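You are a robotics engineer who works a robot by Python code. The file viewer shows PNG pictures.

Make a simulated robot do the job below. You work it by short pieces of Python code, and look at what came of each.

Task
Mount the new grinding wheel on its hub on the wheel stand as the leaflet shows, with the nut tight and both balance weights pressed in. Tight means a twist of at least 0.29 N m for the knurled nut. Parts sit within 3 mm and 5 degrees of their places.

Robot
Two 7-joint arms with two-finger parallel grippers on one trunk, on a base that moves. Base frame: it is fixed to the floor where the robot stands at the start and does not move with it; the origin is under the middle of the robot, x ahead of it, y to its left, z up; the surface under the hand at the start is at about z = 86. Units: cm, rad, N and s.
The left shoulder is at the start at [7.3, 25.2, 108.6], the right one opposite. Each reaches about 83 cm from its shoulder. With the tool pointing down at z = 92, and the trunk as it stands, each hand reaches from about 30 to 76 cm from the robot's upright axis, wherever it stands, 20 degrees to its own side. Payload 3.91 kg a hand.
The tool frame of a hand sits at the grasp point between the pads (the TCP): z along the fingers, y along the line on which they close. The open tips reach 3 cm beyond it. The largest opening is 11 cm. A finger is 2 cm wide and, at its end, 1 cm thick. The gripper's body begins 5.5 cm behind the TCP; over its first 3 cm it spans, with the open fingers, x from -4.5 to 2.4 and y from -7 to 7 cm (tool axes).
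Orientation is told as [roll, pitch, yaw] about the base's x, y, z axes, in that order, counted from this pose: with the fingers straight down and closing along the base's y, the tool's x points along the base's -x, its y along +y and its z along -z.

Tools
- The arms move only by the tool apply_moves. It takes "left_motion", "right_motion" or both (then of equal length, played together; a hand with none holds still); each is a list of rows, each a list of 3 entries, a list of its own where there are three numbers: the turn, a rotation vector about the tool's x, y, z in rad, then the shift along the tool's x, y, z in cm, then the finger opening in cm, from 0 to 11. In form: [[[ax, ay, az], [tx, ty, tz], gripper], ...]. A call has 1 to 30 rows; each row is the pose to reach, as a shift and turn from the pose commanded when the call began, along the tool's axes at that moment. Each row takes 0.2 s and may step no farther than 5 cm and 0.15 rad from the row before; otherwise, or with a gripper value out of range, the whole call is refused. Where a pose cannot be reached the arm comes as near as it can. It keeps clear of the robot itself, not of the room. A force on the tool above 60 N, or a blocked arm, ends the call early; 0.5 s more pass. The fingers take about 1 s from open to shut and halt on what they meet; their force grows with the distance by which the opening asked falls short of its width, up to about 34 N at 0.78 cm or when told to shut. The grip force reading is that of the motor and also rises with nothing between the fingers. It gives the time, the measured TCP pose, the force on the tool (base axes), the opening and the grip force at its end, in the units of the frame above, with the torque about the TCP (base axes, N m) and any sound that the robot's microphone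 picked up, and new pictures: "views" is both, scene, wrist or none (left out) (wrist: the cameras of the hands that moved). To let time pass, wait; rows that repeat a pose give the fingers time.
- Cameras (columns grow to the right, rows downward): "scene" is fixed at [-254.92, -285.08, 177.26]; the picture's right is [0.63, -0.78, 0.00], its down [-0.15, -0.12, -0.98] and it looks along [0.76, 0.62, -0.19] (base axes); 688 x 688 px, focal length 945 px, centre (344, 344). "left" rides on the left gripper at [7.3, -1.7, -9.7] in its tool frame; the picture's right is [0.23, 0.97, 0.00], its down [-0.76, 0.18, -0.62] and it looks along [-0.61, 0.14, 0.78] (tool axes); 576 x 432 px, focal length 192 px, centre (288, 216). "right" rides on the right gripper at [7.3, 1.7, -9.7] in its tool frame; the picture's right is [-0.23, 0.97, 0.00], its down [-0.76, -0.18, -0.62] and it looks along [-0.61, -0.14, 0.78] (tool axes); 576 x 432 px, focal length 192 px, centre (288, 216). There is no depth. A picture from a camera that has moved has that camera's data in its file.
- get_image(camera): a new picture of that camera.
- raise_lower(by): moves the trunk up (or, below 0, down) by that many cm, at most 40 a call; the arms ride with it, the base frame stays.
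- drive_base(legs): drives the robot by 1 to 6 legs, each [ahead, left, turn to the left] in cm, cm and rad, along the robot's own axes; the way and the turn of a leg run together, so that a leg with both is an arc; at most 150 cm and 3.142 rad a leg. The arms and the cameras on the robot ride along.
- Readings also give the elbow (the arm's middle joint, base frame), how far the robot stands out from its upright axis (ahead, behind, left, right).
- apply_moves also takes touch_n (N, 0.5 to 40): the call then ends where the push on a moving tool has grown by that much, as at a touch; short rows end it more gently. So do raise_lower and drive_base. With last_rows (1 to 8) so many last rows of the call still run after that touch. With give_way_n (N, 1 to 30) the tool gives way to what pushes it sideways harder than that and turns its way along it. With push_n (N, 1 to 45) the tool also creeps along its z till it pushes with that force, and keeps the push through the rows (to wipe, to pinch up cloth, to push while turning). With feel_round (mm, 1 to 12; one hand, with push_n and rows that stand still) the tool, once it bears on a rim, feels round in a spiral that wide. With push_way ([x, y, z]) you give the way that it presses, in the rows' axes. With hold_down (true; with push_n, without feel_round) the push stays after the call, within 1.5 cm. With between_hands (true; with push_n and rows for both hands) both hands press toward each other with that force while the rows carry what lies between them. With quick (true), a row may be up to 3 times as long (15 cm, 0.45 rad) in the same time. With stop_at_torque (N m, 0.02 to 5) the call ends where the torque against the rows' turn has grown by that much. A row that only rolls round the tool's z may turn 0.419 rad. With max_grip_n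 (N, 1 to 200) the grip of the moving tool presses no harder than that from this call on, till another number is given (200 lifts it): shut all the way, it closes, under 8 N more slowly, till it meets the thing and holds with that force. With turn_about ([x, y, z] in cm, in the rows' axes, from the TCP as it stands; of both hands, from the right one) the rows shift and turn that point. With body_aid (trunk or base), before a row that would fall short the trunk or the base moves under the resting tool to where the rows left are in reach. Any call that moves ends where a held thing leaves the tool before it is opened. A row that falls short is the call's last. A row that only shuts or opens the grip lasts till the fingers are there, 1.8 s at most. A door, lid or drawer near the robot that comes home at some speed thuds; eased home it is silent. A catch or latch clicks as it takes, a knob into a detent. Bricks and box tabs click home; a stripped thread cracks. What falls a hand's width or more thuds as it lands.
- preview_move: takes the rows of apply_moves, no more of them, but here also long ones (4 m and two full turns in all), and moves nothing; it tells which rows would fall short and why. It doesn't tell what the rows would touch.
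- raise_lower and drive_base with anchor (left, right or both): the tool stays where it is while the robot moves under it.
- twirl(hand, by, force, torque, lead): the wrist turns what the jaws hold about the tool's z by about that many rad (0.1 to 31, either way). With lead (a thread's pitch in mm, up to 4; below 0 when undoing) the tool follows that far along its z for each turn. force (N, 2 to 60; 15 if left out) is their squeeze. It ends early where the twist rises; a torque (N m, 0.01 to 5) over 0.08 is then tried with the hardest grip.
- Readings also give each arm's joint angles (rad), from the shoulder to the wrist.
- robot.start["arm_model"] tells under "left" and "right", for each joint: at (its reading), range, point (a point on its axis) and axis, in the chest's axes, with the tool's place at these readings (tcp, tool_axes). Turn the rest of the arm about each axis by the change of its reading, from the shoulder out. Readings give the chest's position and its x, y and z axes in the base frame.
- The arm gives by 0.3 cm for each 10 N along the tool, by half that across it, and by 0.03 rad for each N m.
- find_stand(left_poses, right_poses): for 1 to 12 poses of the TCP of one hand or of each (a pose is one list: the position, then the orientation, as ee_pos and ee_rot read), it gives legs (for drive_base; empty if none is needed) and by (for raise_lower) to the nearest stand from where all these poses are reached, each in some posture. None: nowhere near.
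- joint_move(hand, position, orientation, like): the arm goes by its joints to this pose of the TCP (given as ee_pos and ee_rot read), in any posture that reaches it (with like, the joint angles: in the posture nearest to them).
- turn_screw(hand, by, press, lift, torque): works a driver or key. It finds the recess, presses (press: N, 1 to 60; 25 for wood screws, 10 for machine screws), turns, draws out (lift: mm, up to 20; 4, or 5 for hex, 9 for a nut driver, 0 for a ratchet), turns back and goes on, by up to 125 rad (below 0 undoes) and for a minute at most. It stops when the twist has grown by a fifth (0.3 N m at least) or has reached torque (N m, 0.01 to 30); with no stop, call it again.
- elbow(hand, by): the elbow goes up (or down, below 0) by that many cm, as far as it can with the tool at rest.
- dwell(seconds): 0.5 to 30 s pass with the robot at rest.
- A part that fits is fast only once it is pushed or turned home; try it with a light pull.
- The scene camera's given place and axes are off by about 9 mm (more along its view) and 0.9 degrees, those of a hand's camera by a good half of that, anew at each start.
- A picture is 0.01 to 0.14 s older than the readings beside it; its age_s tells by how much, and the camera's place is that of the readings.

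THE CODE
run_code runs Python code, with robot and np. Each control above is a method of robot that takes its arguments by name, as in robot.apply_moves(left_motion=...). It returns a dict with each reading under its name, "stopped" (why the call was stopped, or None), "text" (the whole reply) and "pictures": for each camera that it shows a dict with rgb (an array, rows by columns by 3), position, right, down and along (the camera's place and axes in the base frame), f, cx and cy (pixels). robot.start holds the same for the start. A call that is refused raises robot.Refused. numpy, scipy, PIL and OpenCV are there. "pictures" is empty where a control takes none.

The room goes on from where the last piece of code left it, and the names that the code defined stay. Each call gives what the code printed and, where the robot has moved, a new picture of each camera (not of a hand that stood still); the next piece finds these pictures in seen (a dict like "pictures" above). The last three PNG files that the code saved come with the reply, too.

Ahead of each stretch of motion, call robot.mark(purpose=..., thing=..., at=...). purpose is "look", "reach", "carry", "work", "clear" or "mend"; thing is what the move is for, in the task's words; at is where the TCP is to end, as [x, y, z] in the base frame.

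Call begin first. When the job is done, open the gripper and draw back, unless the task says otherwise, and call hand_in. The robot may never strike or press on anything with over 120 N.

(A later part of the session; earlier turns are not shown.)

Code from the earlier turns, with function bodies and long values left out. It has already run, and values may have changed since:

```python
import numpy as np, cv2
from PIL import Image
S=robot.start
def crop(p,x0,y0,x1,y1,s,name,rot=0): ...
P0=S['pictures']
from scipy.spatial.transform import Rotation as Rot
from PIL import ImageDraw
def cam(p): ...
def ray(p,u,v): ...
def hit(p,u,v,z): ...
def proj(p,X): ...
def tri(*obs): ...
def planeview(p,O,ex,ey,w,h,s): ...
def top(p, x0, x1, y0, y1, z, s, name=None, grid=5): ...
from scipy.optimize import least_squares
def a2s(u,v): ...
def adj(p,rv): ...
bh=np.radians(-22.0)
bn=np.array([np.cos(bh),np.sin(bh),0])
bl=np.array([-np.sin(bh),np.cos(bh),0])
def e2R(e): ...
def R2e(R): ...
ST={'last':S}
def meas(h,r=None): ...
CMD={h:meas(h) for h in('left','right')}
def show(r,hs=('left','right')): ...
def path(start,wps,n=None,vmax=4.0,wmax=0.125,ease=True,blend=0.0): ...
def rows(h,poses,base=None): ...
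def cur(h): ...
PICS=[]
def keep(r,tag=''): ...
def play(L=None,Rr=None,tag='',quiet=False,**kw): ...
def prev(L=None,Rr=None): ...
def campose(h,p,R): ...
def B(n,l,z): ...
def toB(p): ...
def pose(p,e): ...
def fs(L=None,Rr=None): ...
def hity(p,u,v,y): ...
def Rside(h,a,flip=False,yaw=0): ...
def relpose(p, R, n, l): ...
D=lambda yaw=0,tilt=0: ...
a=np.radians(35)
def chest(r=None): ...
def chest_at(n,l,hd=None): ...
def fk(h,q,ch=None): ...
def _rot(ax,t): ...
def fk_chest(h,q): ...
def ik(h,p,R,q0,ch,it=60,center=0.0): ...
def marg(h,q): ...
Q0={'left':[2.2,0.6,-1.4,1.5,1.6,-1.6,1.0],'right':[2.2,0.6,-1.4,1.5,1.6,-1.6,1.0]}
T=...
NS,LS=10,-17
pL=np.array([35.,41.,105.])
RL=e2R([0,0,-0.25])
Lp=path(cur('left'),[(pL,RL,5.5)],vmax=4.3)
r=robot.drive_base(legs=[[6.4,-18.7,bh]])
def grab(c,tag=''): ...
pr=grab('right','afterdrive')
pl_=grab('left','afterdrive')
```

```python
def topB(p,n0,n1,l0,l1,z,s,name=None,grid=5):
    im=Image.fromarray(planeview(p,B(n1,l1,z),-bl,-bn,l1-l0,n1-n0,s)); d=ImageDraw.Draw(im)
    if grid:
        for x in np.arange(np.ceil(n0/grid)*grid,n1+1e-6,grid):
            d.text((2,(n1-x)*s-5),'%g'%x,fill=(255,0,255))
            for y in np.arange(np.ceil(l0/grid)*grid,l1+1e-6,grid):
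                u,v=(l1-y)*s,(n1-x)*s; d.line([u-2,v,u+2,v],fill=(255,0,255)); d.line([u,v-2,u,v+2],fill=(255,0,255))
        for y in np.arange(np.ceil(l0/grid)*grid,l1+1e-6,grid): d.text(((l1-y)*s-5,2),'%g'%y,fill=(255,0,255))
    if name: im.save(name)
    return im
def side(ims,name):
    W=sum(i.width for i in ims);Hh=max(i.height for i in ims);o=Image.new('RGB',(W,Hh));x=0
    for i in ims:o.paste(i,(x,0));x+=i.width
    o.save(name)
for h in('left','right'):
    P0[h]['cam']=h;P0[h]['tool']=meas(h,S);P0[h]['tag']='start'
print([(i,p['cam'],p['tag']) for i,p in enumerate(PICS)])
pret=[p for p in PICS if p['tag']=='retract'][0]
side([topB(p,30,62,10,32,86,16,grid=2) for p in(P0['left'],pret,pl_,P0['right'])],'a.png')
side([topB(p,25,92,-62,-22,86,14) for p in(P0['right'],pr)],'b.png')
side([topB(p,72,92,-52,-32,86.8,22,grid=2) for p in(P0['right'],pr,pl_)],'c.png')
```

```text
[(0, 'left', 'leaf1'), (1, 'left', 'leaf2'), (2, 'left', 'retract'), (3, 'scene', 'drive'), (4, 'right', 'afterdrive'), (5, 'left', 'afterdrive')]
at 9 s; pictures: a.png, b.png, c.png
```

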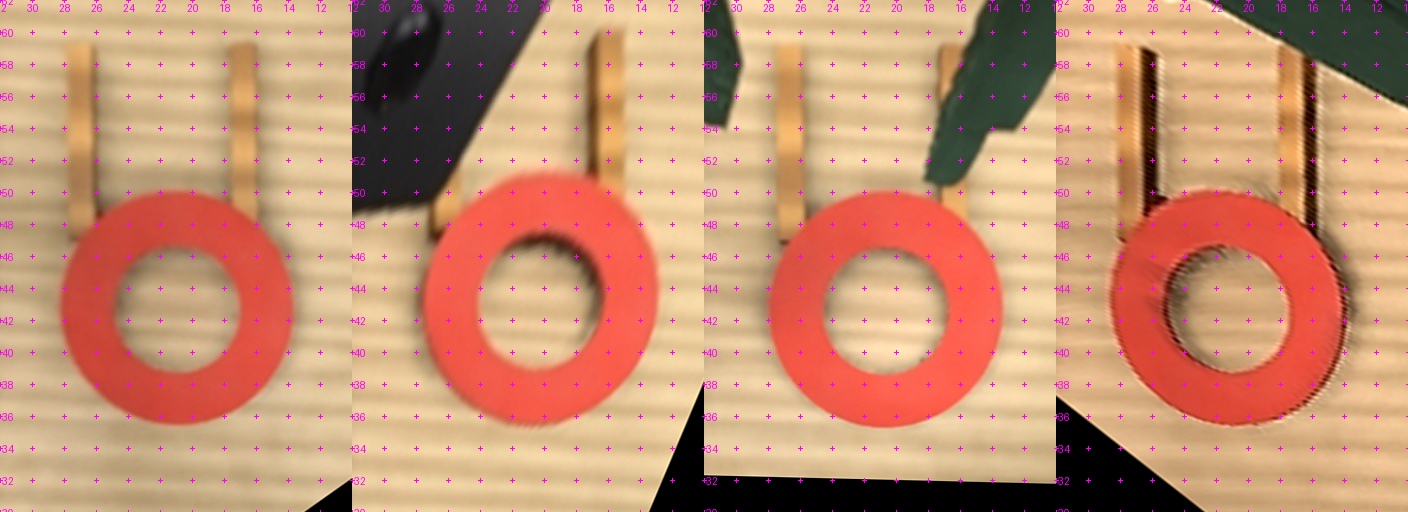

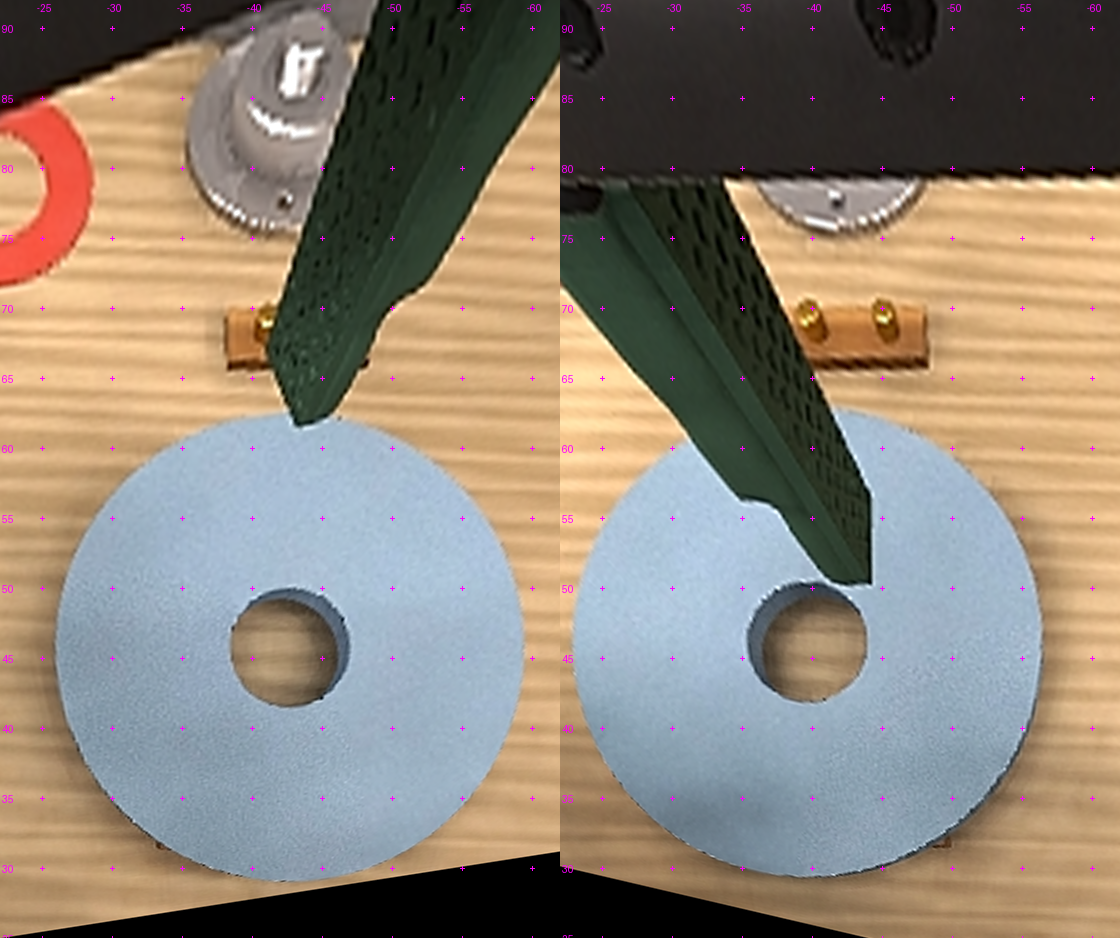

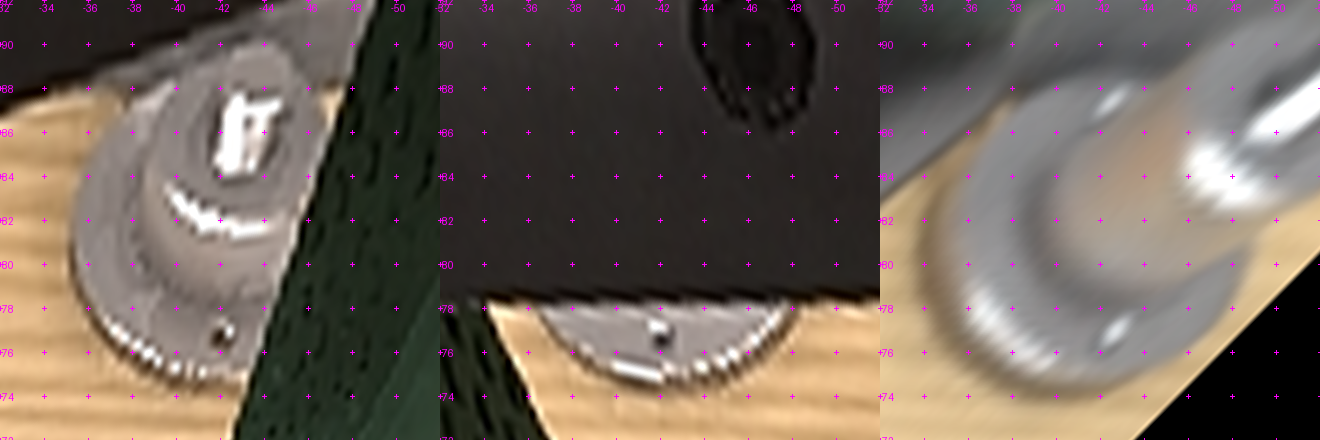

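```python
p1=B(71,-42.5,101);R1=D(0,0.2)
q1,ep,er,el=ik('right',p1,R1,Q0['right'],chest(),150,0.5);print(q1.round(2),ep,er,toB(el))
q0=np.array(ST['last']['right_joint angles'])
for f in np.linspace(0,1,9):
    p,R,J=fk('right',q0+(q1-q0)*f);print(toB(p).round(1),R2e(R).round(2),toB(J[3][0]).round(0))
prev(Rr=path(cur('right'),[(p1,R1,10.5),(B(82,-42,91.3),R1,10.5),(B(80,-42,100),R1,10.5),(B(44.6,-5,102),D(1.57,0.2),10.5)],n=30))
```

```text
[ 2.33  0.71 -1.59  1.47  1.59 -1.57  0.76] 4.7707632583783515e-05 1.4693196789114958e-06 [ 43.36911086 -61.46940741 114.73710901]
[ 36.7 -58.6 117.2] [-0.   -0.   -0.38] [  7. -66. 130.]
[ 38.9 -63.  114.4] [ 0.17 -0.08 -0.5 ] [  8. -70. 124.]
[ 42.4 -65.3 110.4] [ 0.32 -0.1  -0.58] [ 11. -73. 118.]
[ 47.1 -65.3 106.2] [ 0.42 -0.09 -0.61] [ 15. -75. 113.]
[ 52.6 -62.8 102.6] [ 0.46 -0.06 -0.6 ] [ 21. -75. 109.]
[ 58.1 -58.5 100.2] [ 0.44 -0.04 -0.56] [ 28. -74. 108.]
[ 63.1 -53.1  99.1] [ 0.35 -0.06 -0.51] [ 34. -71. 108.]
[ 67.4 -47.5  99.3] [ 0.2  -0.11 -0.45] [ 39. -67. 111.]
[ 71.  -42.5 101. ] [ 0.   -0.2  -0.38] [ 43. -61. 115.]
right hand would fall short: row 13, 14, 15, 16, 17, 18, 19, 20, 21, 22, 23, 24, 25, 26, 27, 28, 29, 30 (row 13: joint 2 at its end (1 is at the shoulder); short by 1.7 cm and 0.0 rad; another posture of the arm reaches the last pose; with body_aid the robot looks for a place from which the rows are in reach)
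at 9 s; pictures: scene
```

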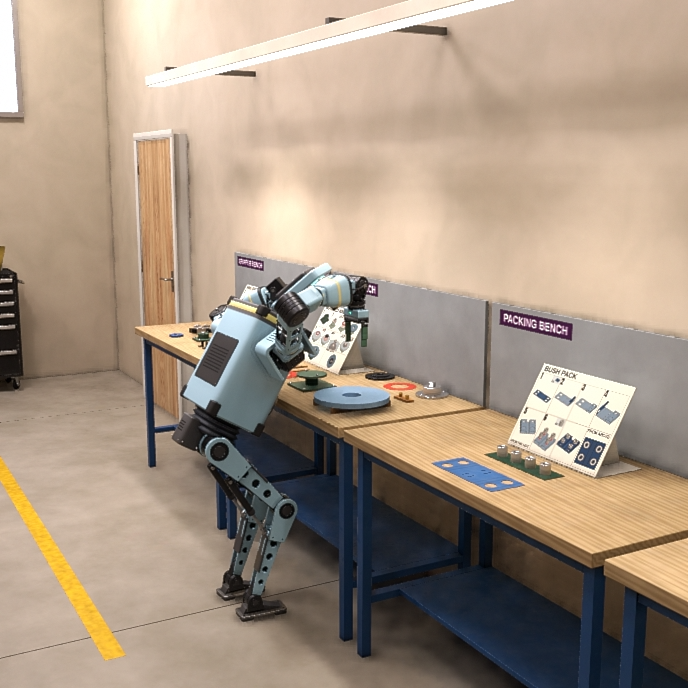

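```python
p1=B(73,-42.5,101)
q1,ep,er,el=ik('right',p1,R1,q1,chest(),150,0.5)
robot.mark(purpose='reach',thing='hub',at=p1.round(1).tolist())
r=robot.joint_move(hand='right',position=p1.tolist(),orientation=R2e(R1).tolist(),like=q1.tolist());keep(r,'prehub');show(r,['right'])
CMD['right']=(p1,R1)
ph1=grab('right','prehub')
Image.fromarray(ph1['rgb']).resize((1152,864),Image.LANCZOS).save('a.png')
topB(ph1,62,92,-54,-30,86.8,30,'b.png',grid=2)
```

```text
t 12.9 stopped None
right [51.68, -66.75, 101.04] [0.0, -0.201, -0.386] F [0.0, 0.6, -0.1] T [0.0, 0.0, -0.03] w 10.98 gf 0.0 q [2.269, 0.663, -1.499, 1.372, 1.532, -1.613, 0.709] elbow [19.14, -72.56, 113.65]
trunk travel left (down, up): [-35.2, 16.2] | robot x, y, heading: [2.9, -19.45, -0.382]
at 13 s; pictures: scene, right, a.png, b.png
```

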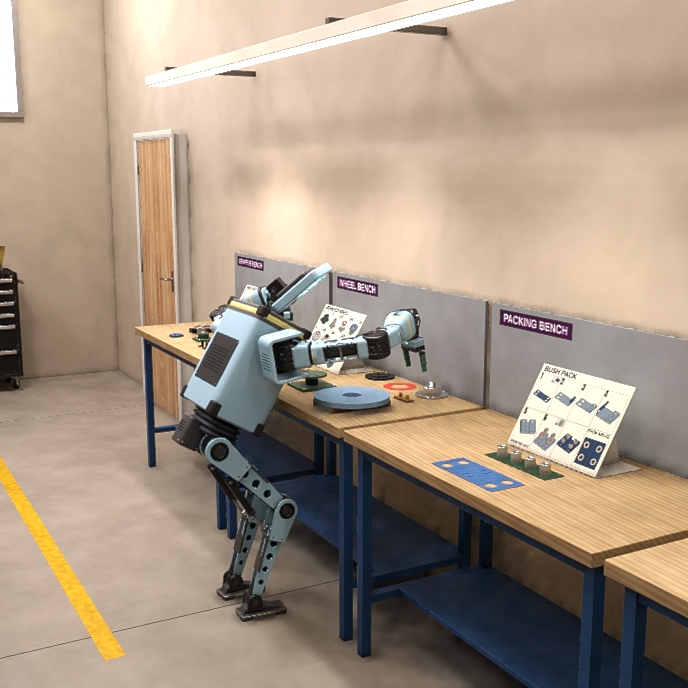

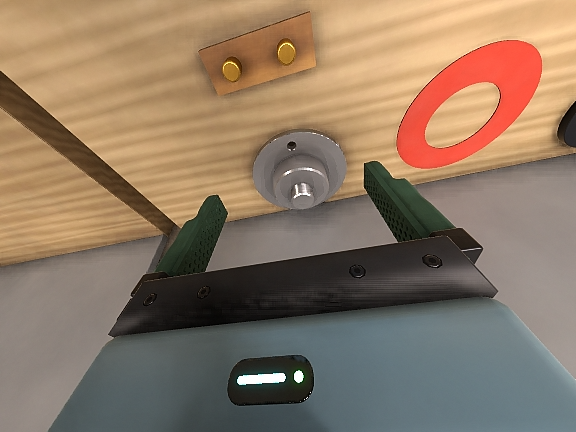

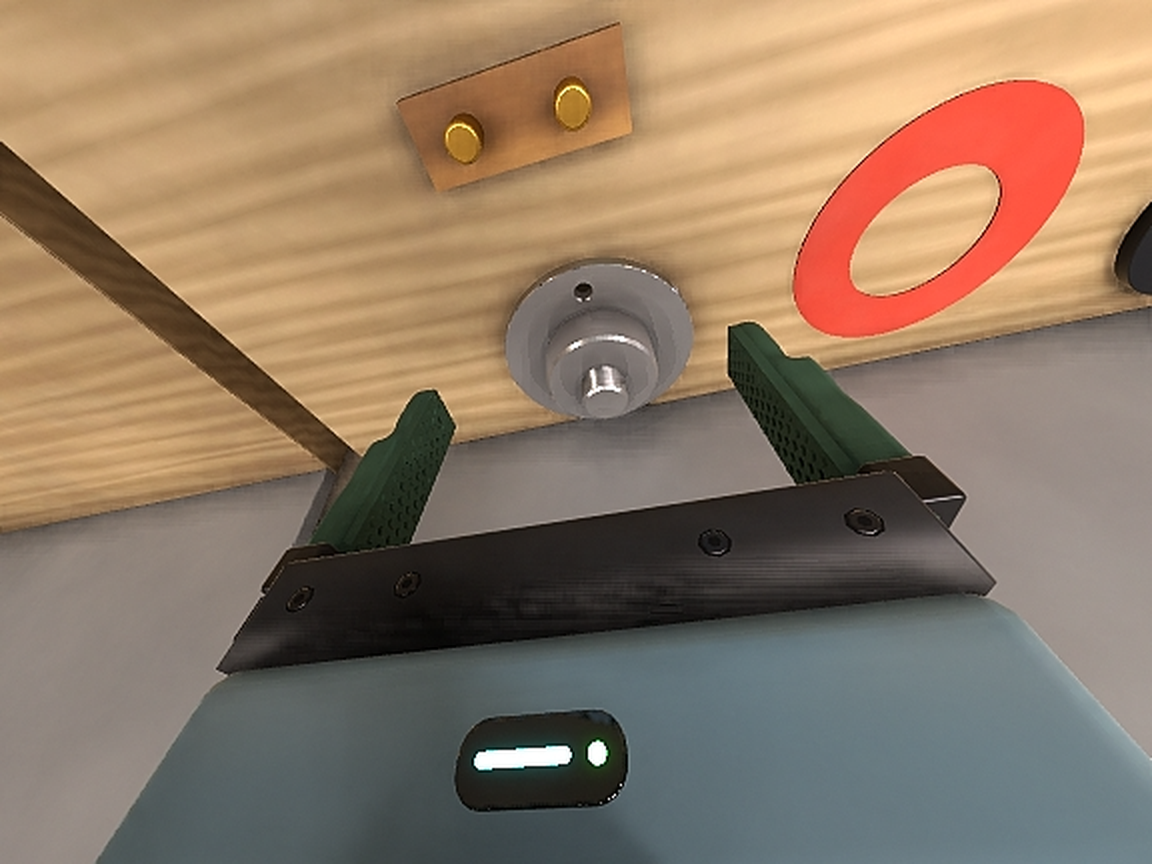

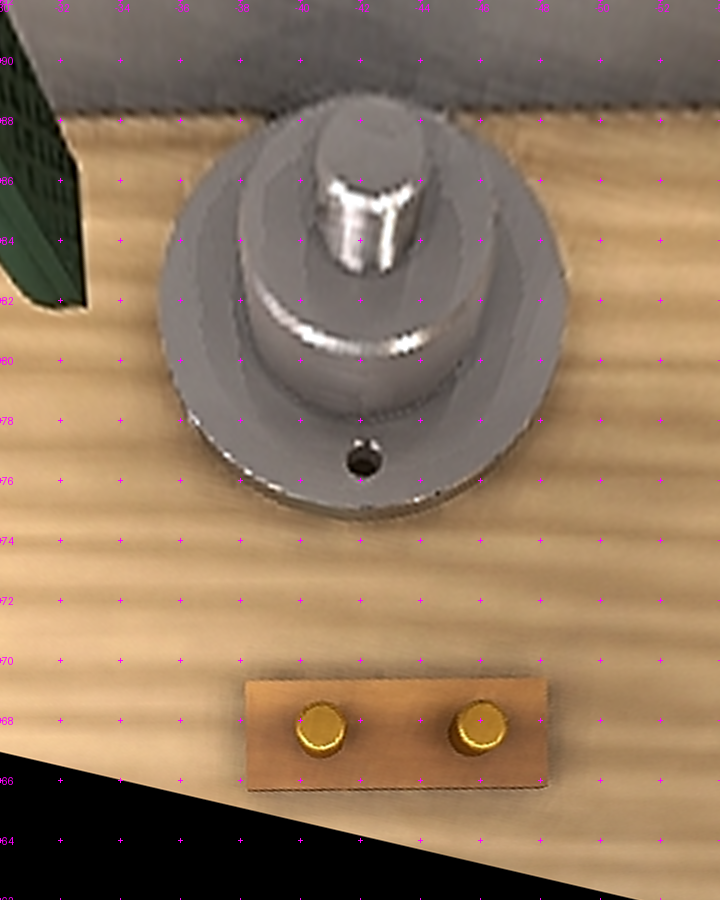

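```python
from scipy.ndimage import map_coordinates, gaussian_filter
CAL={'left':np.zeros(6),'right':np.zeros(6)}
def cal(p,x=None,extra=None):
    if p.get('calibrated') or p.get('cam','scene')=='scene': return p
    x=CAL[p['cam']] if x is None else x
    if extra is not None: x=x+extra
    c,R,f,cx,cy=cam(p)
    U,_,Vt=np.linalg.svd(R);R=U@Vt
    R2=Rot.from_rotvec(x[3:]).as_matrix()@R
    q=dict(p);q.update(position=c+R.T@x[:3],right=R2[0],down=R2[1],along=R2[2],calibrated=True);return q
def circ(c,r,th,tilt=(0,0)):
    # c in bench coordinates; th from +n toward +l
    P=np.stack([r*np.cos(th),r*np.sin(th),0*th],-1)
    P=Rot.from_rotvec([tilt[0],tilt[1],0]).apply(P)+np.asarray(c)
    return P[:,:1]*bn+P[:,1:2]*bl+P[:,2:]*np.array([0,0,1.])
def gripmask(p):
    im=p['rgb'].astype(float);g=gaussian_filter(im,(1,1,0))
    m=np.zeros(im.shape[:2],np.uint8)
    poly={'right':[(0,432),(48,420),(105,335),(132,275),(490,230),(505,295),(576,370),(576,432)],'left':[(0,432),(0,370),(60,290),(90,235),(125,232),(445,275),(480,335),(545,432)]}[p['cam']]
    cv2.fillPoly(m,[np.array(poly)],1)
    w=p.get('w',11)
    for s in(-1,1):
        pts=np.array([[x,s*(w/2+y),z] for x in(-1.15,1.15) for y,z in((-.1,3.15),(1.1,3.15),(2,0),(2.3,-5.5),(-.1,-5.5))])
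        tp,tR=p['tool'];uv=proj(cal(p),tp+pts@tR.T);cv2.fillPoly(m,[cv2.convexHull(uv.astype(np.int32))],1)
    return cv2.dilate(m,np.ones((5,5),np.uint8))>0
def edges(p,c,r,tilt=(0,0),arc=(0,360),k=3,n=90,chan=None,sign=0,thr=6,mask=True):
    th=np.radians(np.linspace(arc[0],arc[1],n,endpoint=False));q=cal(p)
    uv=proj(q,circ(c,r,th,tilt));t=proj(q,circ(c,r,th+1e-3,tilt))-uv;t/=np.linalg.norm(t,axis=1)[:,None]
    nn=np.c_[t[:,1],-t[:,0]];o=proj(q,circ(c,r+.01,th,tilt))-uv;nn*=np.sign((o*nn).sum(1))[:,None]
    im=p['rgb'].astype(float);M=gripmask(p) if mask else np.zeros(im.shape[:2],bool)
    chs=[im[...,i] for i in range(3)] if chan is None else [im@np.array(chan,float)]
    s=np.arange(-k-1,k+1.01,0.25);out=[]
    for u,nv,tv in zip(uv,nn,t):
        if not(4<u[0]<572 and 4<u[1]<428) or M[int(u[1]),int(u[0])]: continue
        pr_=np.array([np.mean([map_coordinates(ch,((u+s[:,None]*nv+j*tv)-.5)[:,::-1].T,order=1,mode='nearest') for j in(-.8,0,.8)],0) for ch in chs])
        d=np.gradient(gaussian_filter(pr_,(0,2)),s,axis=1)
        g=np.linalg.norm(d,axis=0) if not sign else d[0]*sign
        i=4+g[4:-4].argmax()
        if g[i]<thr or i in(4,len(s)-5): continue
        off=0.5*(g[i-1]-g[i+1])/(g[i-1]-2*g[i]+g[i+1]);out.append(u+(s[i]+off*.25)*nv)
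    return np.array(out).reshape(-1,2)
def cres(q,uv,c,r,tilt=(0,0)):
    # pixel distance of edge points from the projected circle
    C,R,f,cx,cy=cam(q);Bm=np.array([bn,bl,[0,0,1]]);Rt=Rot.from_rotvec([tilt[0],tilt[1],0]).as_matrix()
    Ax=Bm.T@Rt;O=Bm.T@np.asarray(c)
    Hm=np.array([[f,0,cx],[0,f,cy],[0,0,1]])@R@np.c_[Ax[:,0],Ax[:,1],O-C];Hi=np.linalg.inv(Hm)
    def rad(uv):
        w=np.c_[uv,np.ones(len(uv))]@Hi.T;return np.hypot(w[:,0],w[:,1])/np.abs(w[:,2])
    r0=rad(uv);gx=(rad(uv+[.05,0])-r0)/.05;gy=(rad(uv+[0,.05])-r0)/.05
    return (r0-r)/np.hypot(gx,gy)
def zoom(p,x0,y0,x1,y1,s,circles=(),pts=(),name=None,tick=10):
    im=Image.fromarray(p['rgb']).crop((x0,y0,x1,y1)).resize((int((x1-x0)*s),int((y1-y0)*s)),Image.BICUBIC);d=ImageDraw.Draw(im)
    for cc in circles:
        uv=(proj(cal(p),circ(cc[0],cc[1],np.linspace(0,2*np.pi,60),cc[2] if len(cc)>2 else (0,0)))-[x0,y0])*s
        for u,v in uv: d.ellipse([u-1,v-1,u+1,v+1],fill=(0,255,0))
    for u,v in (np.array(pts).reshape(-1,2)-[x0,y0])*s: d.ellipse([u-1.5,v-1.5,u+1.5,v+1.5],fill=(255,0,255))
    if tick:
        for x in range(-(-x0//tick)*tick,x1,tick): d.line([(x-x0)*s,0,(x-x0)*s,6],fill=(0,255,255));d.text(((x-x0)*s+2,5),str(x),fill=(0,255,255))
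        for y in range(-(-y0//tick)*tick,y1,tick): d.line([0,(y-y0)*s,6,(y-y0)*s],fill=(0,255,255));d.text((8,(y-y0)*s-5),str(y),fill=(0,255,255))
    if name: im.save(name)
    return im
PP={'R0':P0['right'],'L0':P0['left'],'L1':pret,'R2':pr,'L2':pl_,'R3':ph1}
for k,w in(('R0',11),('L0',11),('L1',5.4),('R2',11),('L2',5.4),('R3',11)):PP[k]['w']=w
RED=(1,-1,0);BLUE=(-1,0,1)
def getE(k,c,r,**kw): return edges(PP[k],c,r,**kw)
E=[]
for k in('R0','L0','R3'):
    E.append((k,'Bo',getE(k,[79,-21.4,86.15],7.1,chan=RED,sign=-1,k=4)));E.append((k,'Bi',getE(k,[79,-21.4,86.15],3.9,chan=RED,sign=1,k=4,n=60)))
for k in('R0','L0','L1','L2'):
    E.append((k,'Ao',getE(k,[42.7,21,86.5],7.1,chan=RED,sign=-1,k=5)));E.append((k,'Ai',getE(k,[42.7,21,86.5],3.9,chan=RED,sign=1,k=5,n=60)))
E.append(('R0','Wo',getE('R0',[44.2,-41.3,90.3],15,chan=BLUE,sign=-1,k=5,n=150)))
E.append(('R2','Wo',getE('R2',[44.2,-41.3,90.3],15,chan=BLUE,sign=-1,k=5,n=100,arc=(-80,140))))
print([(k,n,len(e)) for k,n,e in E])
side([zoom(PP[k],0,0,576,300,1.2,pts=np.vstack([e for kk,n,e in E if kk==k]),tick=0) for k in('R0','R2')],'a.png')
side([zoom(PP['R0'],340,95,470,200,6),zoom(PP['L0'],70,0,250,115,4)],'b.png')
side([zoom(PP['L2'],0,55,180,205,4),zoom(PP['R2'],510,30,576,150,5)],'c.png')
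```

```text
Traceback (most recent call last):
  File "code16", line 69, in <module>
    E.append((k,'Bo',getE(k,[79,-21.4,86.15],7.1,chan=RED,sign=-1,k=4)));E.append((k,'Bi',getE(k,[79,-21.4,86.15],3.9,chan=RED,sign=1,k=4,n=60)))
                     ~~~~^^^^^^^^^^^^^^^^^^^^^^^^^^^^^^^^^^^^^^^^^^^^^
TypeError: getE() got multiple values for argument 'k'
at 13 s; pictures: none, as the robot has not moved
```

```python
def getE(key,c,r,**kw): return edges(PP[key],c,r,**kw)
E=[]
for k in('R0','L0','R3'):
    E.append((k,'Bo',getE(k,[79,-21.4,86.15],7.1,chan=RED,sign=-1,k=4)));E.append((k,'Bi',getE(k,[79,-21.4,86.15],3.9,chan=RED,sign=1,k=4,n=60)))
for k in('R0','L0','L1','L2'):
    E.append((k,'Ao',getE(k,[42.7,21,86.5],7.1,chan=RED,sign=-1,k=5)));E.append((k,'Ai',getE(k,[42.7,21,86.5],3.9,chan=RED,sign=1,k=5,n=60)))
E.append(('R0','Wo',getE('R0',[44.2,-41.3,90.3],15,chan=BLUE,sign=-1,k=5,n=150)))
E.append(('R2','Wo',getE('R2',[44.2,-41.3,90.3],15,chan=BLUE,sign=-1,k=5,n=100,arc=(-80,140))))
print([(k,n,len(e)) for k,n,e in E])
side([zoom(PP[k],0,0,576,300,1.2,pts=np.vstack([e for kk,n,e in E if kk==k]),tick=0) for k in('R0','R2')],'a.png')
side([zoom(PP['R0'],340,95,470,200,6),zoom(PP['L0'],70,0,250,115,4)],'b.png')
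side([zoom(PP['L2'],0,55,180,205,4),zoom(PP['R2'],510,30,576,150,5)],'c.png')
```

```text
[('R0', 'Bo', 48), ('R0', 'Bi', 34), ('L0', 'Bo', 66), ('L0', 'Bi', 60), ('R3', 'Bo', 86), ('R3', 'Bi', 60), ('R0', 'Ao', 90), ('R0', 'Ai', 60), ('L0', 'Ao', 90), ('L0', 'Ai', 60), ('L1', 'Ao', 72), ('L1', 'Ai', 60), ('L2', 'Ao', 86), ('L2', 'Ai', 60), ('R0', 'Wo', 137), ('R2', 'Wo', 75)]
at 13 s; pictures: a.png, b.png, c.png
```

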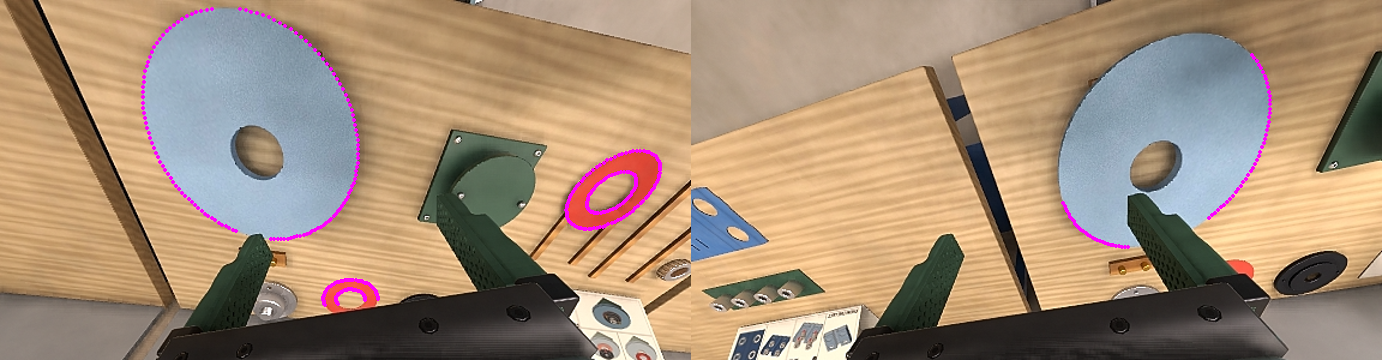

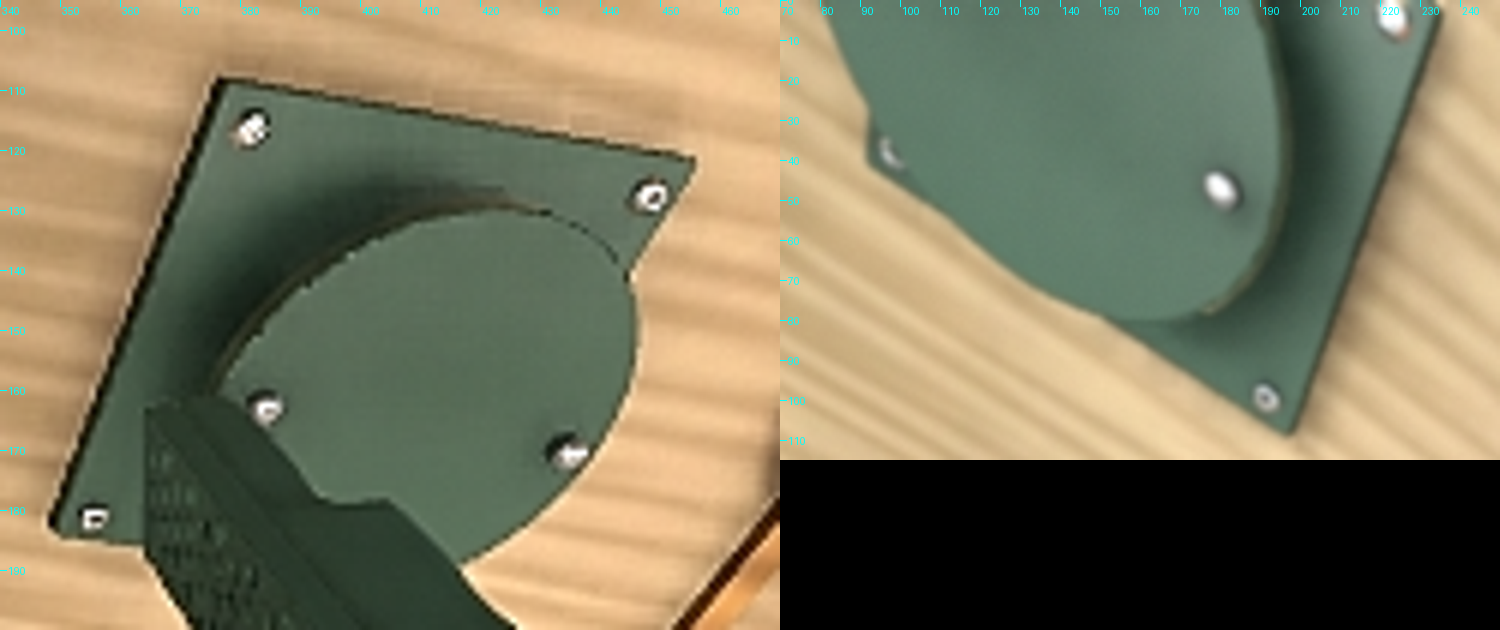

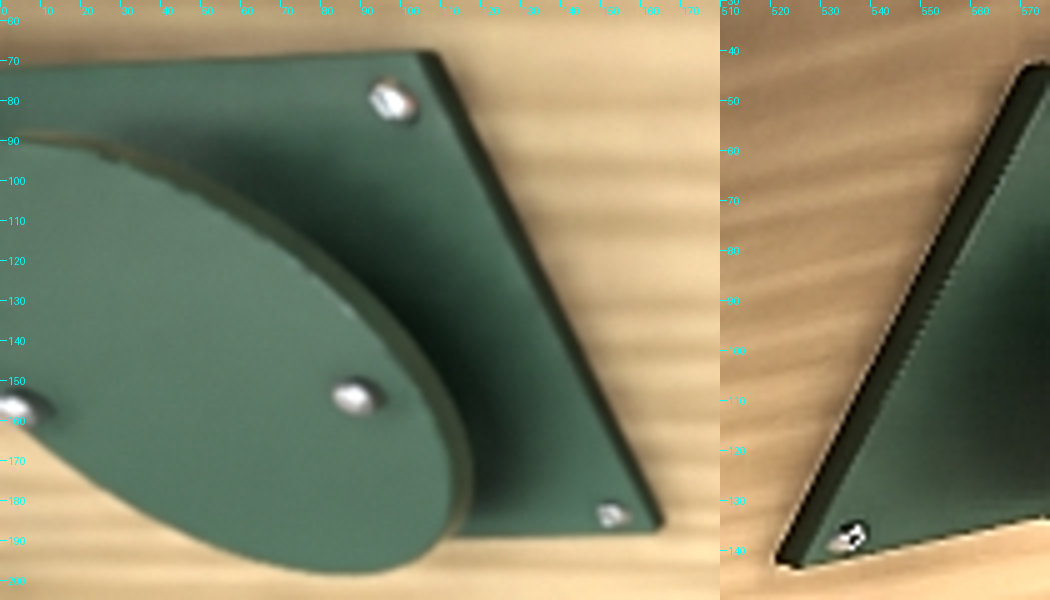

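```python
side([zoom(PP['R3'],245,120,355,220,7),zoom(PP['R3'],190,5,325,100,5)],'a.png')
side([zoom(PP['R2'],340,205,400,255,10),zoom(PP['R0'],200,200,260,275,8)],'b.png')
side([zoom(PP['R3'],190,185,240,235,7),zoom(PP['R3'],355,150,405,200,7),zoom(PP['L0'],175,150,225,200,7),zoom(PP['L0'],340,185,390,235,7)],'c.png')
```

```text
at 13 s; pictures: a.png, b.png, c.png
```

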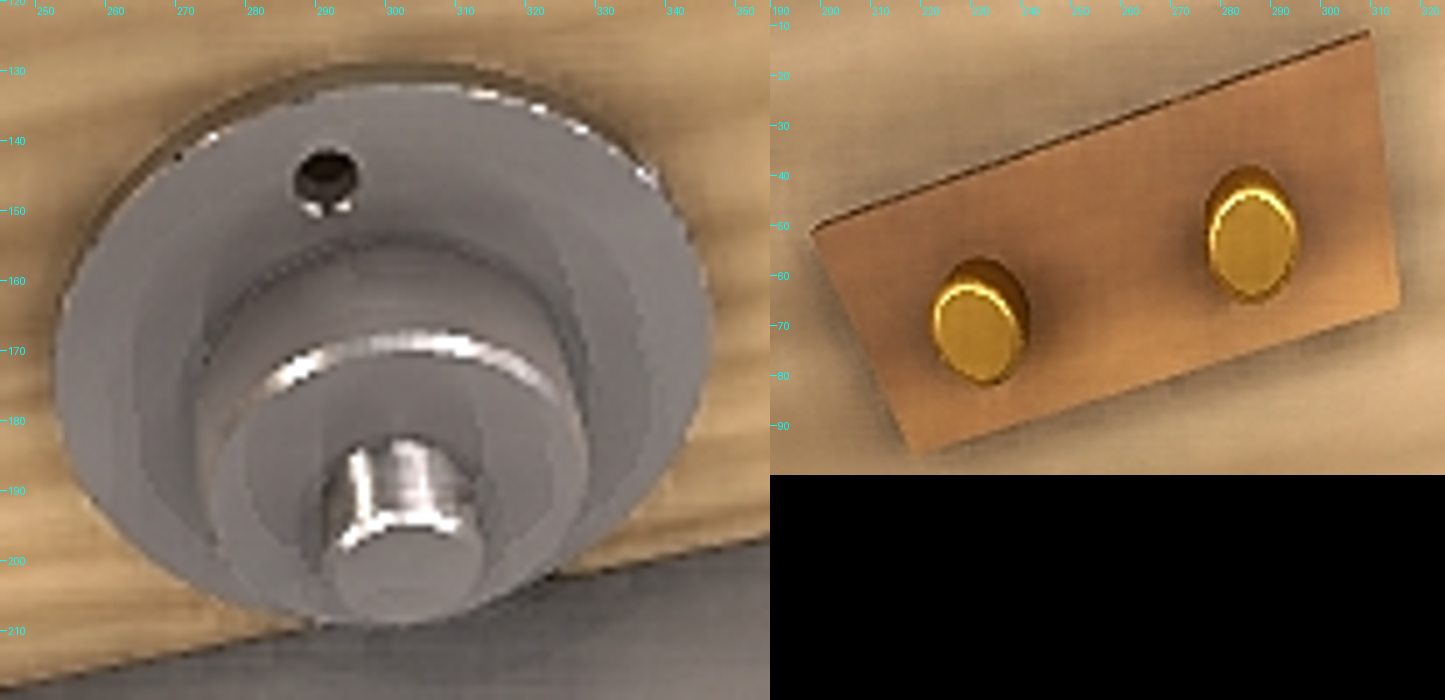

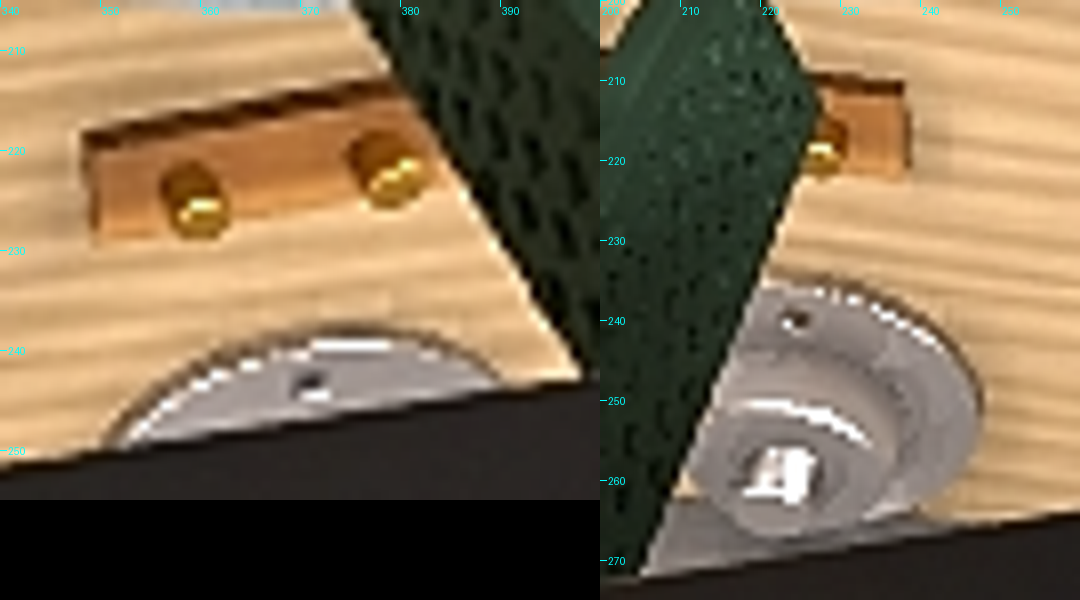

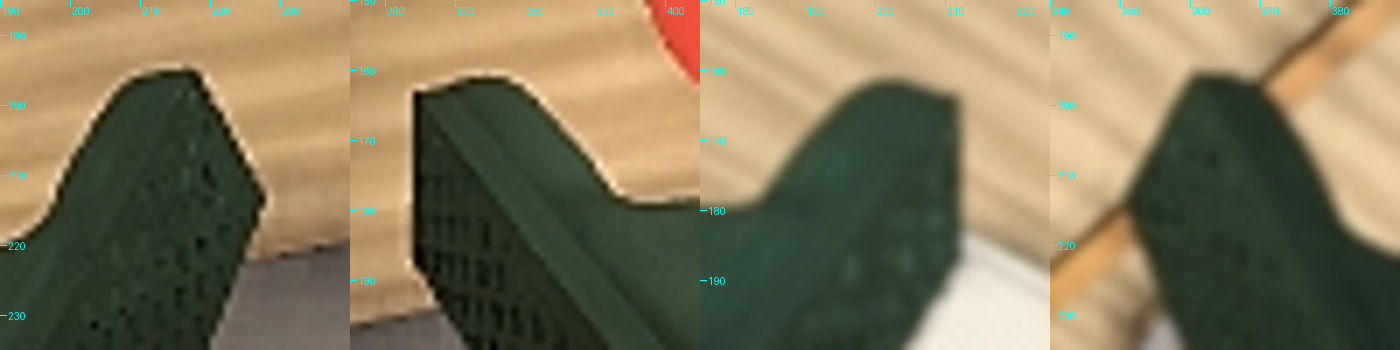

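```python
PTS={ # name: {pic:(u,v)}
'bNR':{'R0':(382,116.3)},'bNL':{'R0':(448.4,127.6),'L0':(223.2,4.5),'L2':(98,80.2)},
'bFL':{'L0':(191.6,99.3),'L2':(152.8,183.7)},'bFR':{'R0':(355.7,181.3),'R2':(535.8,137.4)},
'pinL':{'R0':(434.7,170.4),'L0':(180.2,47.3),'L2':(88.8,154.3)},'pinR':{'R0':(384.3,163),'L2':(4,157.2)},
'hubhole':{'R3':(291.6,145.6),'R2':(371,243.4),'R0':(224.5,240)},
'blkNL':{'R3':(310,12),'R0':(238.2,212)},'blkFL':{'R3':(316,66.5),'R0':(238.7,222.6)},'blkNR':{'R3':(198.5,51.3),'R2':(348.3,220.6)},'blkFR':{'R3':(219.5,96.3),'R2':(349.5,229.6)},
'wR':{'R3':(231.8,71.3),'R2':(359.9,226.7)},'wL':{'R3':(286.4,53.7),'R2':(379.1,223.4),'R0':(227.6,220)}}
TIPS=[('R0',1,-1,(217.8,194.6)),('R0',-1,-1,(228,213.6)),('R0',1,1,(364,162.8)),('R0',-1,1,(364,187.6)),('L0',1,-1,(212,163.8)),('L0',-1,-1,(212.4,187.3)),('L0',1,1,(360.3,195.3)),('L0',-1,1,(350.8,214.2))]
V={'Bc':[79,-21.4,86.15],'ro':[7.1],'ri':[3.9],'Ac':[42.7,21,86.5],'At':[0,0],'Wc':[44.2,-41.3,90.3],'Wr':[15],'tip':[1,3]}
CIRC={'Bo':lambda V:(V['Bc'],V['ro'][0],(0,0)),'Bi':lambda V:(V['Bc'],V['ri'][0],(0,0)),'Ao':lambda V:(V['Ac'],V['ro'][0],V['At']),'Ai':lambda V:(V['Ac'],V['ri'][0],V['At']),'Wo':lambda V:(V['Wc'],V['Wr'][0],(0,0))}
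XPRI=[]
def ba(verbose=True):
    global V
    W={k:np.array(v,float) for k,v in V.items()}
    for n,o in PTS.items():
        if len(o)>1 and 'P'+n not in W: W['P'+n]=toB(tri(*[(cal(PP[k]),*uv) for k,uv in o.items()])[0])
    for h in CAL: W['cal'+h]=CAL[h].copy()
    for k in PP: W.setdefault('x'+k,np.zeros(6))
    names=list(W);idx=np.cumsum([0]+[len(W[n]) for n in names])
    def un(x): return {n:x[idx[i]:idx[i+1]] for i,n in enumerate(names)}
    def res(x,det=False):
        U=un(x);Q={k:cal(PP[k],U['cal'+PP[k]['cam']],U['x'+k]) for k in PP};out=[];dd={}
        for k,n,e in E:
            if len(e)<3: continue
            c,r,t=CIRC[n](U);rr=cres(Q[k],e,c,r,t);dd[k+n]=rr;out.append(rr/0.3*min(1,np.sqrt(12/len(e))))
        for n,o in PTS.items():
            if len(o)<2: continue
            for k,uv in o.items():
                rr=proj(Q[k],B(*U['P'+n]))-uv;dd[k+n]=rr;out.append(rr/0.5)
        for k,sx,sy,uv in TIPS:
            tp,tR=PP[k]['tool'];q=cal(PP[k],U['cal'+PP[k]['cam']]);h=PP[k]['cam']
            rr=proj(q,tp+tR@np.array([sx*U['tip'][0],sy*5.5,U['tip'][1]]))-uv;dd['tip%s%d%d'%(k,sx,sy)]=rr;out.append(rr/0.6)
        out.append((U['tip']-[1,3])/[.15,.1])
        for h in CAL: out.append(U['cal'+h]/np.array([.3]*3+[.006]*3))
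        for k in PP: out.append(U['x'+k]/np.array([.04]*3+[.0012]*3))
        for f in XPRI: out.append(np.atleast_1d(f(U)))
        return dd if det else np.concatenate(out)
    r=least_squares(res,np.concatenate([W[n] for n in names]),loss='soft_l1',f_scale=1.5,x_scale='jac')
    U=un(r.x);sd=un(np.sqrt(np.diag(np.linalg.pinv(r.jac.T@r.jac))))
    for h in CAL: CAL[h]=U['cal'+h].copy()
    V={k:v for k,v in U.items() if not k.startswith('cal')}
    if verbose:
        for n in names:
            if not n.startswith('x'): print(n,U[n].round(4 if n.startswith('cal') else 3),'+-',sd[n].round(3))
        print({k:round(float(np.sqrt((v**2).mean())),2) for k,v in res(r.x,True).items()})
    return r
r=ba()
```

```text
Bc [ 78.686 -21.621  85.852] +- [0.074 0.048 0.121]
ro [7.181] +- [0.01]
ri [3.848] +- [0.007]
Ac [42.425 20.726 86.237] +- [0.059 0.046 0.116]
At [ 0.    -0.068] +- [0.003 0.004]
Wc [ 44.3   -41.538  90.19 ] +- [0.066 0.05  0.163]
Wr [15.016] +- [0.048]
tip [0.955 2.96 ] +- [0.02  0.095]
PbNL [38.093  2.262 87.014] +- [0.064 0.065 0.139]
PbFL [51.717  2.304 87.   ] +- [0.126 0.134 0.264]
PbFR [ 51.824 -11.234  87.05 ] +- [0.168 0.244 0.316]
PpinL [44.932  0.672 92.093] +- [0.061 0.061 0.131]
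PpinR [45.011 -9.686 92.099] +- [0.07  0.086 0.132]
Phubhole [ 76.333 -42.25   86.856] +- [0.187 0.073 0.283]
PblkNL [ 65.521 -38.349  86.439] +- [0.071 0.062 0.26 ]
PblkFL [ 69.204 -38.279  86.424] +- [0.106 0.069 0.313]
PblkNR [ 65.63  -48.386  86.559] +- [0.078 0.107 0.293]
PblkFR [ 69.29  -48.311  86.574] +- [0.099 0.095 0.252]
PwR [ 67.397 -45.823  88.016] +- [0.083 0.077 0.241]
PwL [ 67.352 -40.818  88.021] +- [0.078 0.058 0.212]
calleft [ 5.850e-02 -1.862e-01  2.420e-01 -2.900e-03  1.300e-03  1.000e-04] +- [0.033 0.076 0.092 0.003 0.001 0.001]
calright [-0.1074 -0.1584 -0.0272 -0.0004  0.001   0.0005] +- [0.033 0.071 0.087 0.002 0.001 0.001]
{'R0Bo': 0.11, 'R0Bi': 0.11, 'L0Bo': 0.1, 'L0Bi': 0.12, 'R3Bo': 0.14, 'R3Bi': 0.11, 'R0Ao': 0.11, 'R0Ai': 0.11, 'L0Ao': 0.14, 'L0Ai': 0.14, 'L1Ao': 0.21, 'L1Ai': 0.25, 'L2Ao': 0.13, 'L2Ai': 0.12, 'R0Wo': 0.1, 'R2Wo': 0.11, 'R0bNL': 0.09, 'L0bNL': 0.2, 'L2bNL': 0.1, 'L0bFL': 0.02, 'L2bFL': 0.02, 'R0bFR': 0.19, 'R2bFR': 0.16, 'R0pinL': 0.07, 'L0pinL': 0.16, 'L2pinL': 0.1, 'R0pinR': 0.05, 'L2pinR': 0.03, 'R3hubhole': 0.01, 'R2hubhole': 0.08, 'R0hubhole': 0.06, 'R3blkNL': 0.07, 'R0blkNL': 0.22, 'R3blkFL': 0.11, 'R0blkFL': 0.33, 'R3blkNR': 0.15, 'R2blkNR': 0.61, 'R3blkFR': 0.03, 'R2blkFR': 0.08, 'R3wR': 0.04, 'R2wR': 0.11, 'R3wL': 0.07, 'R2wL': 0.11, 'R0wL': 0.29, 'tipR01-1': 0.15, 'tipR0-1-1': 0.06, 'tipR011': 0.53, 'tipR0-11': 0.35, 'tipL01-1': 0.11, 'tipL0-1-1': 0.13, 'tipL011': 0.25, 'tipL0-11': 0.61}
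at 13 s; pictures: none, as the robot has not moved
```

```python
def Q(k): return cal(PP[k],CAL[PP[k]['cam']],V.get('x'+k))
def fitc(obs,c0,r0,fix={},tilt=(0,0)):
    # obs: list of (camera dict, edge points); free: n,l,z,r
    names=[n for n in 'nlzr' if n not in fix];x0=dict(zip('nlzr',list(c0)+[r0]));x0.update(fix)
    def res(x):
        d=dict(x0);d.update(zip(names,x));return np.concatenate([cres(q,e,[d['n'],d['l'],d['z']],d['r'],tilt) for q,e in obs if len(e)])
    r=least_squares(res,[x0[n] for n in names],loss='soft_l1',f_scale=.3);d=dict(x0);d.update(zip(names,r.x))
    return np.array([d[n] for n in'nlzr']).round(3),round(float(np.median(np.abs(r.fun))),2),len(r.fun)
GREY=(-1,0,1)
e3=np.vstack([getE('R3',[81.5,-42.2,86.7],6.7,arc=a_,n=40,chan=GREY,sign=-1,k=3,thr=3) for a_ in((40,320),)])
e0=getE('R0',[81.5,-42.2,86.7],6.7,arc=(40,180),n=30,chan=GREY,sign=-1,k=3,thr=3)
print(fitc([(Q('R3'),e3)],[81.5,-42.2,86.7],6.7,{'z':86.7}),fitc([(Q('R3'),e3),(Q('R0'),e0)],[81.5,-42.2,86.7],6.7))
hc=fitc([(Q('R3'),e3)],[81.5,-42.2,86.7],6.7,{'z':86.7})[0]
cs=[([hc[0],hc[1],86.7],hc[3]),([hc[0],hc[1],85.8],hc[3]),([hc[0],hc[1],86.7],3.78),([hc[0],hc[1],89.5],3.78),([hc[0],hc[1],91.6],1.5)]
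side([zoom(PP['R3'],245,120,355,220,7,cs,e3),zoom(PP['R0'],200,225,260,275,10,cs,e0)],'a.png')
```

```text
(array([ 81.633, -42.187,  86.7  ,   6.788]), 0.17, 40) (array([ 81.942, -42.216,  86.3  ,   6.903]), 0.15, 64)
at 13 s; pictures: a.png
```

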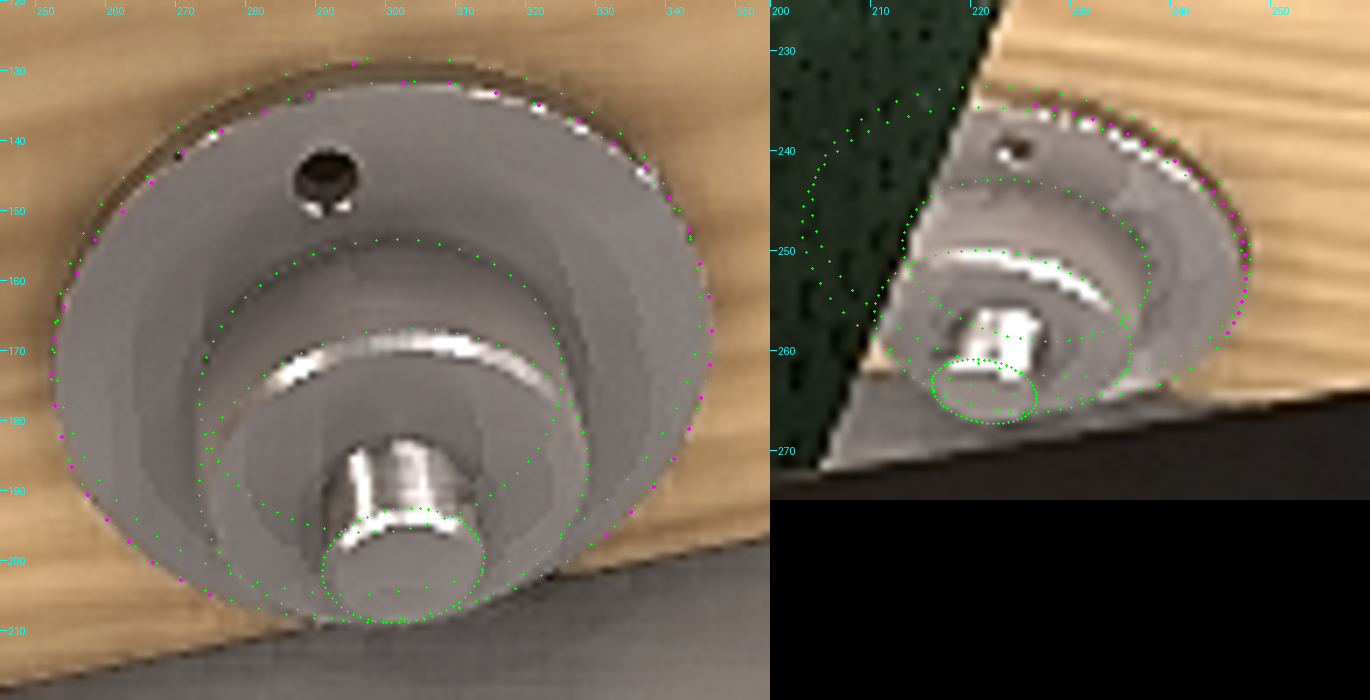

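```python
pg=B(81.3,-42.19,90.2)
Rp=path(cur('right'),[(B(80.2,-42.19,95.5),R1,9.8),(pg,R1,9.6)],vmax=3.0,blend=0.8)
r=prev(Rr=Rp)
if 'every row' in r['text']:
    robot.mark(purpose='reach',thing='hub',at=pg.round(1).tolist())
    r=play(Rr=Rp,views='wrist',tag='athub')
    p=PICS[-1];p['w']=9.6;PP['R4']=p
    zoom(p,130,60,450,280,4,cs,name='a.png')
```

```text
every row is in reach
t 15.0 stopped None
right [59.48, -69.75, 90.29] [0.0, -0.197, -0.387] F [-0.1, -0.1, 0.2] T [-0.01, -0.01, -0.02] w 9.68 gf 0.0 q [2.091, 0.421, -1.529, 0.867, 1.452, -1.412, 0.452] elbow [25.17, -67.43, 108.59]
right joints allow a turn about the tool's z of: [2.443, -3.316] | trunk travel left (down, up): [-35.2, 16.2] | robot x, y, heading: [2.89, -19.46, -0.382]
at 15 s; pictures: scene, right, a.png
```

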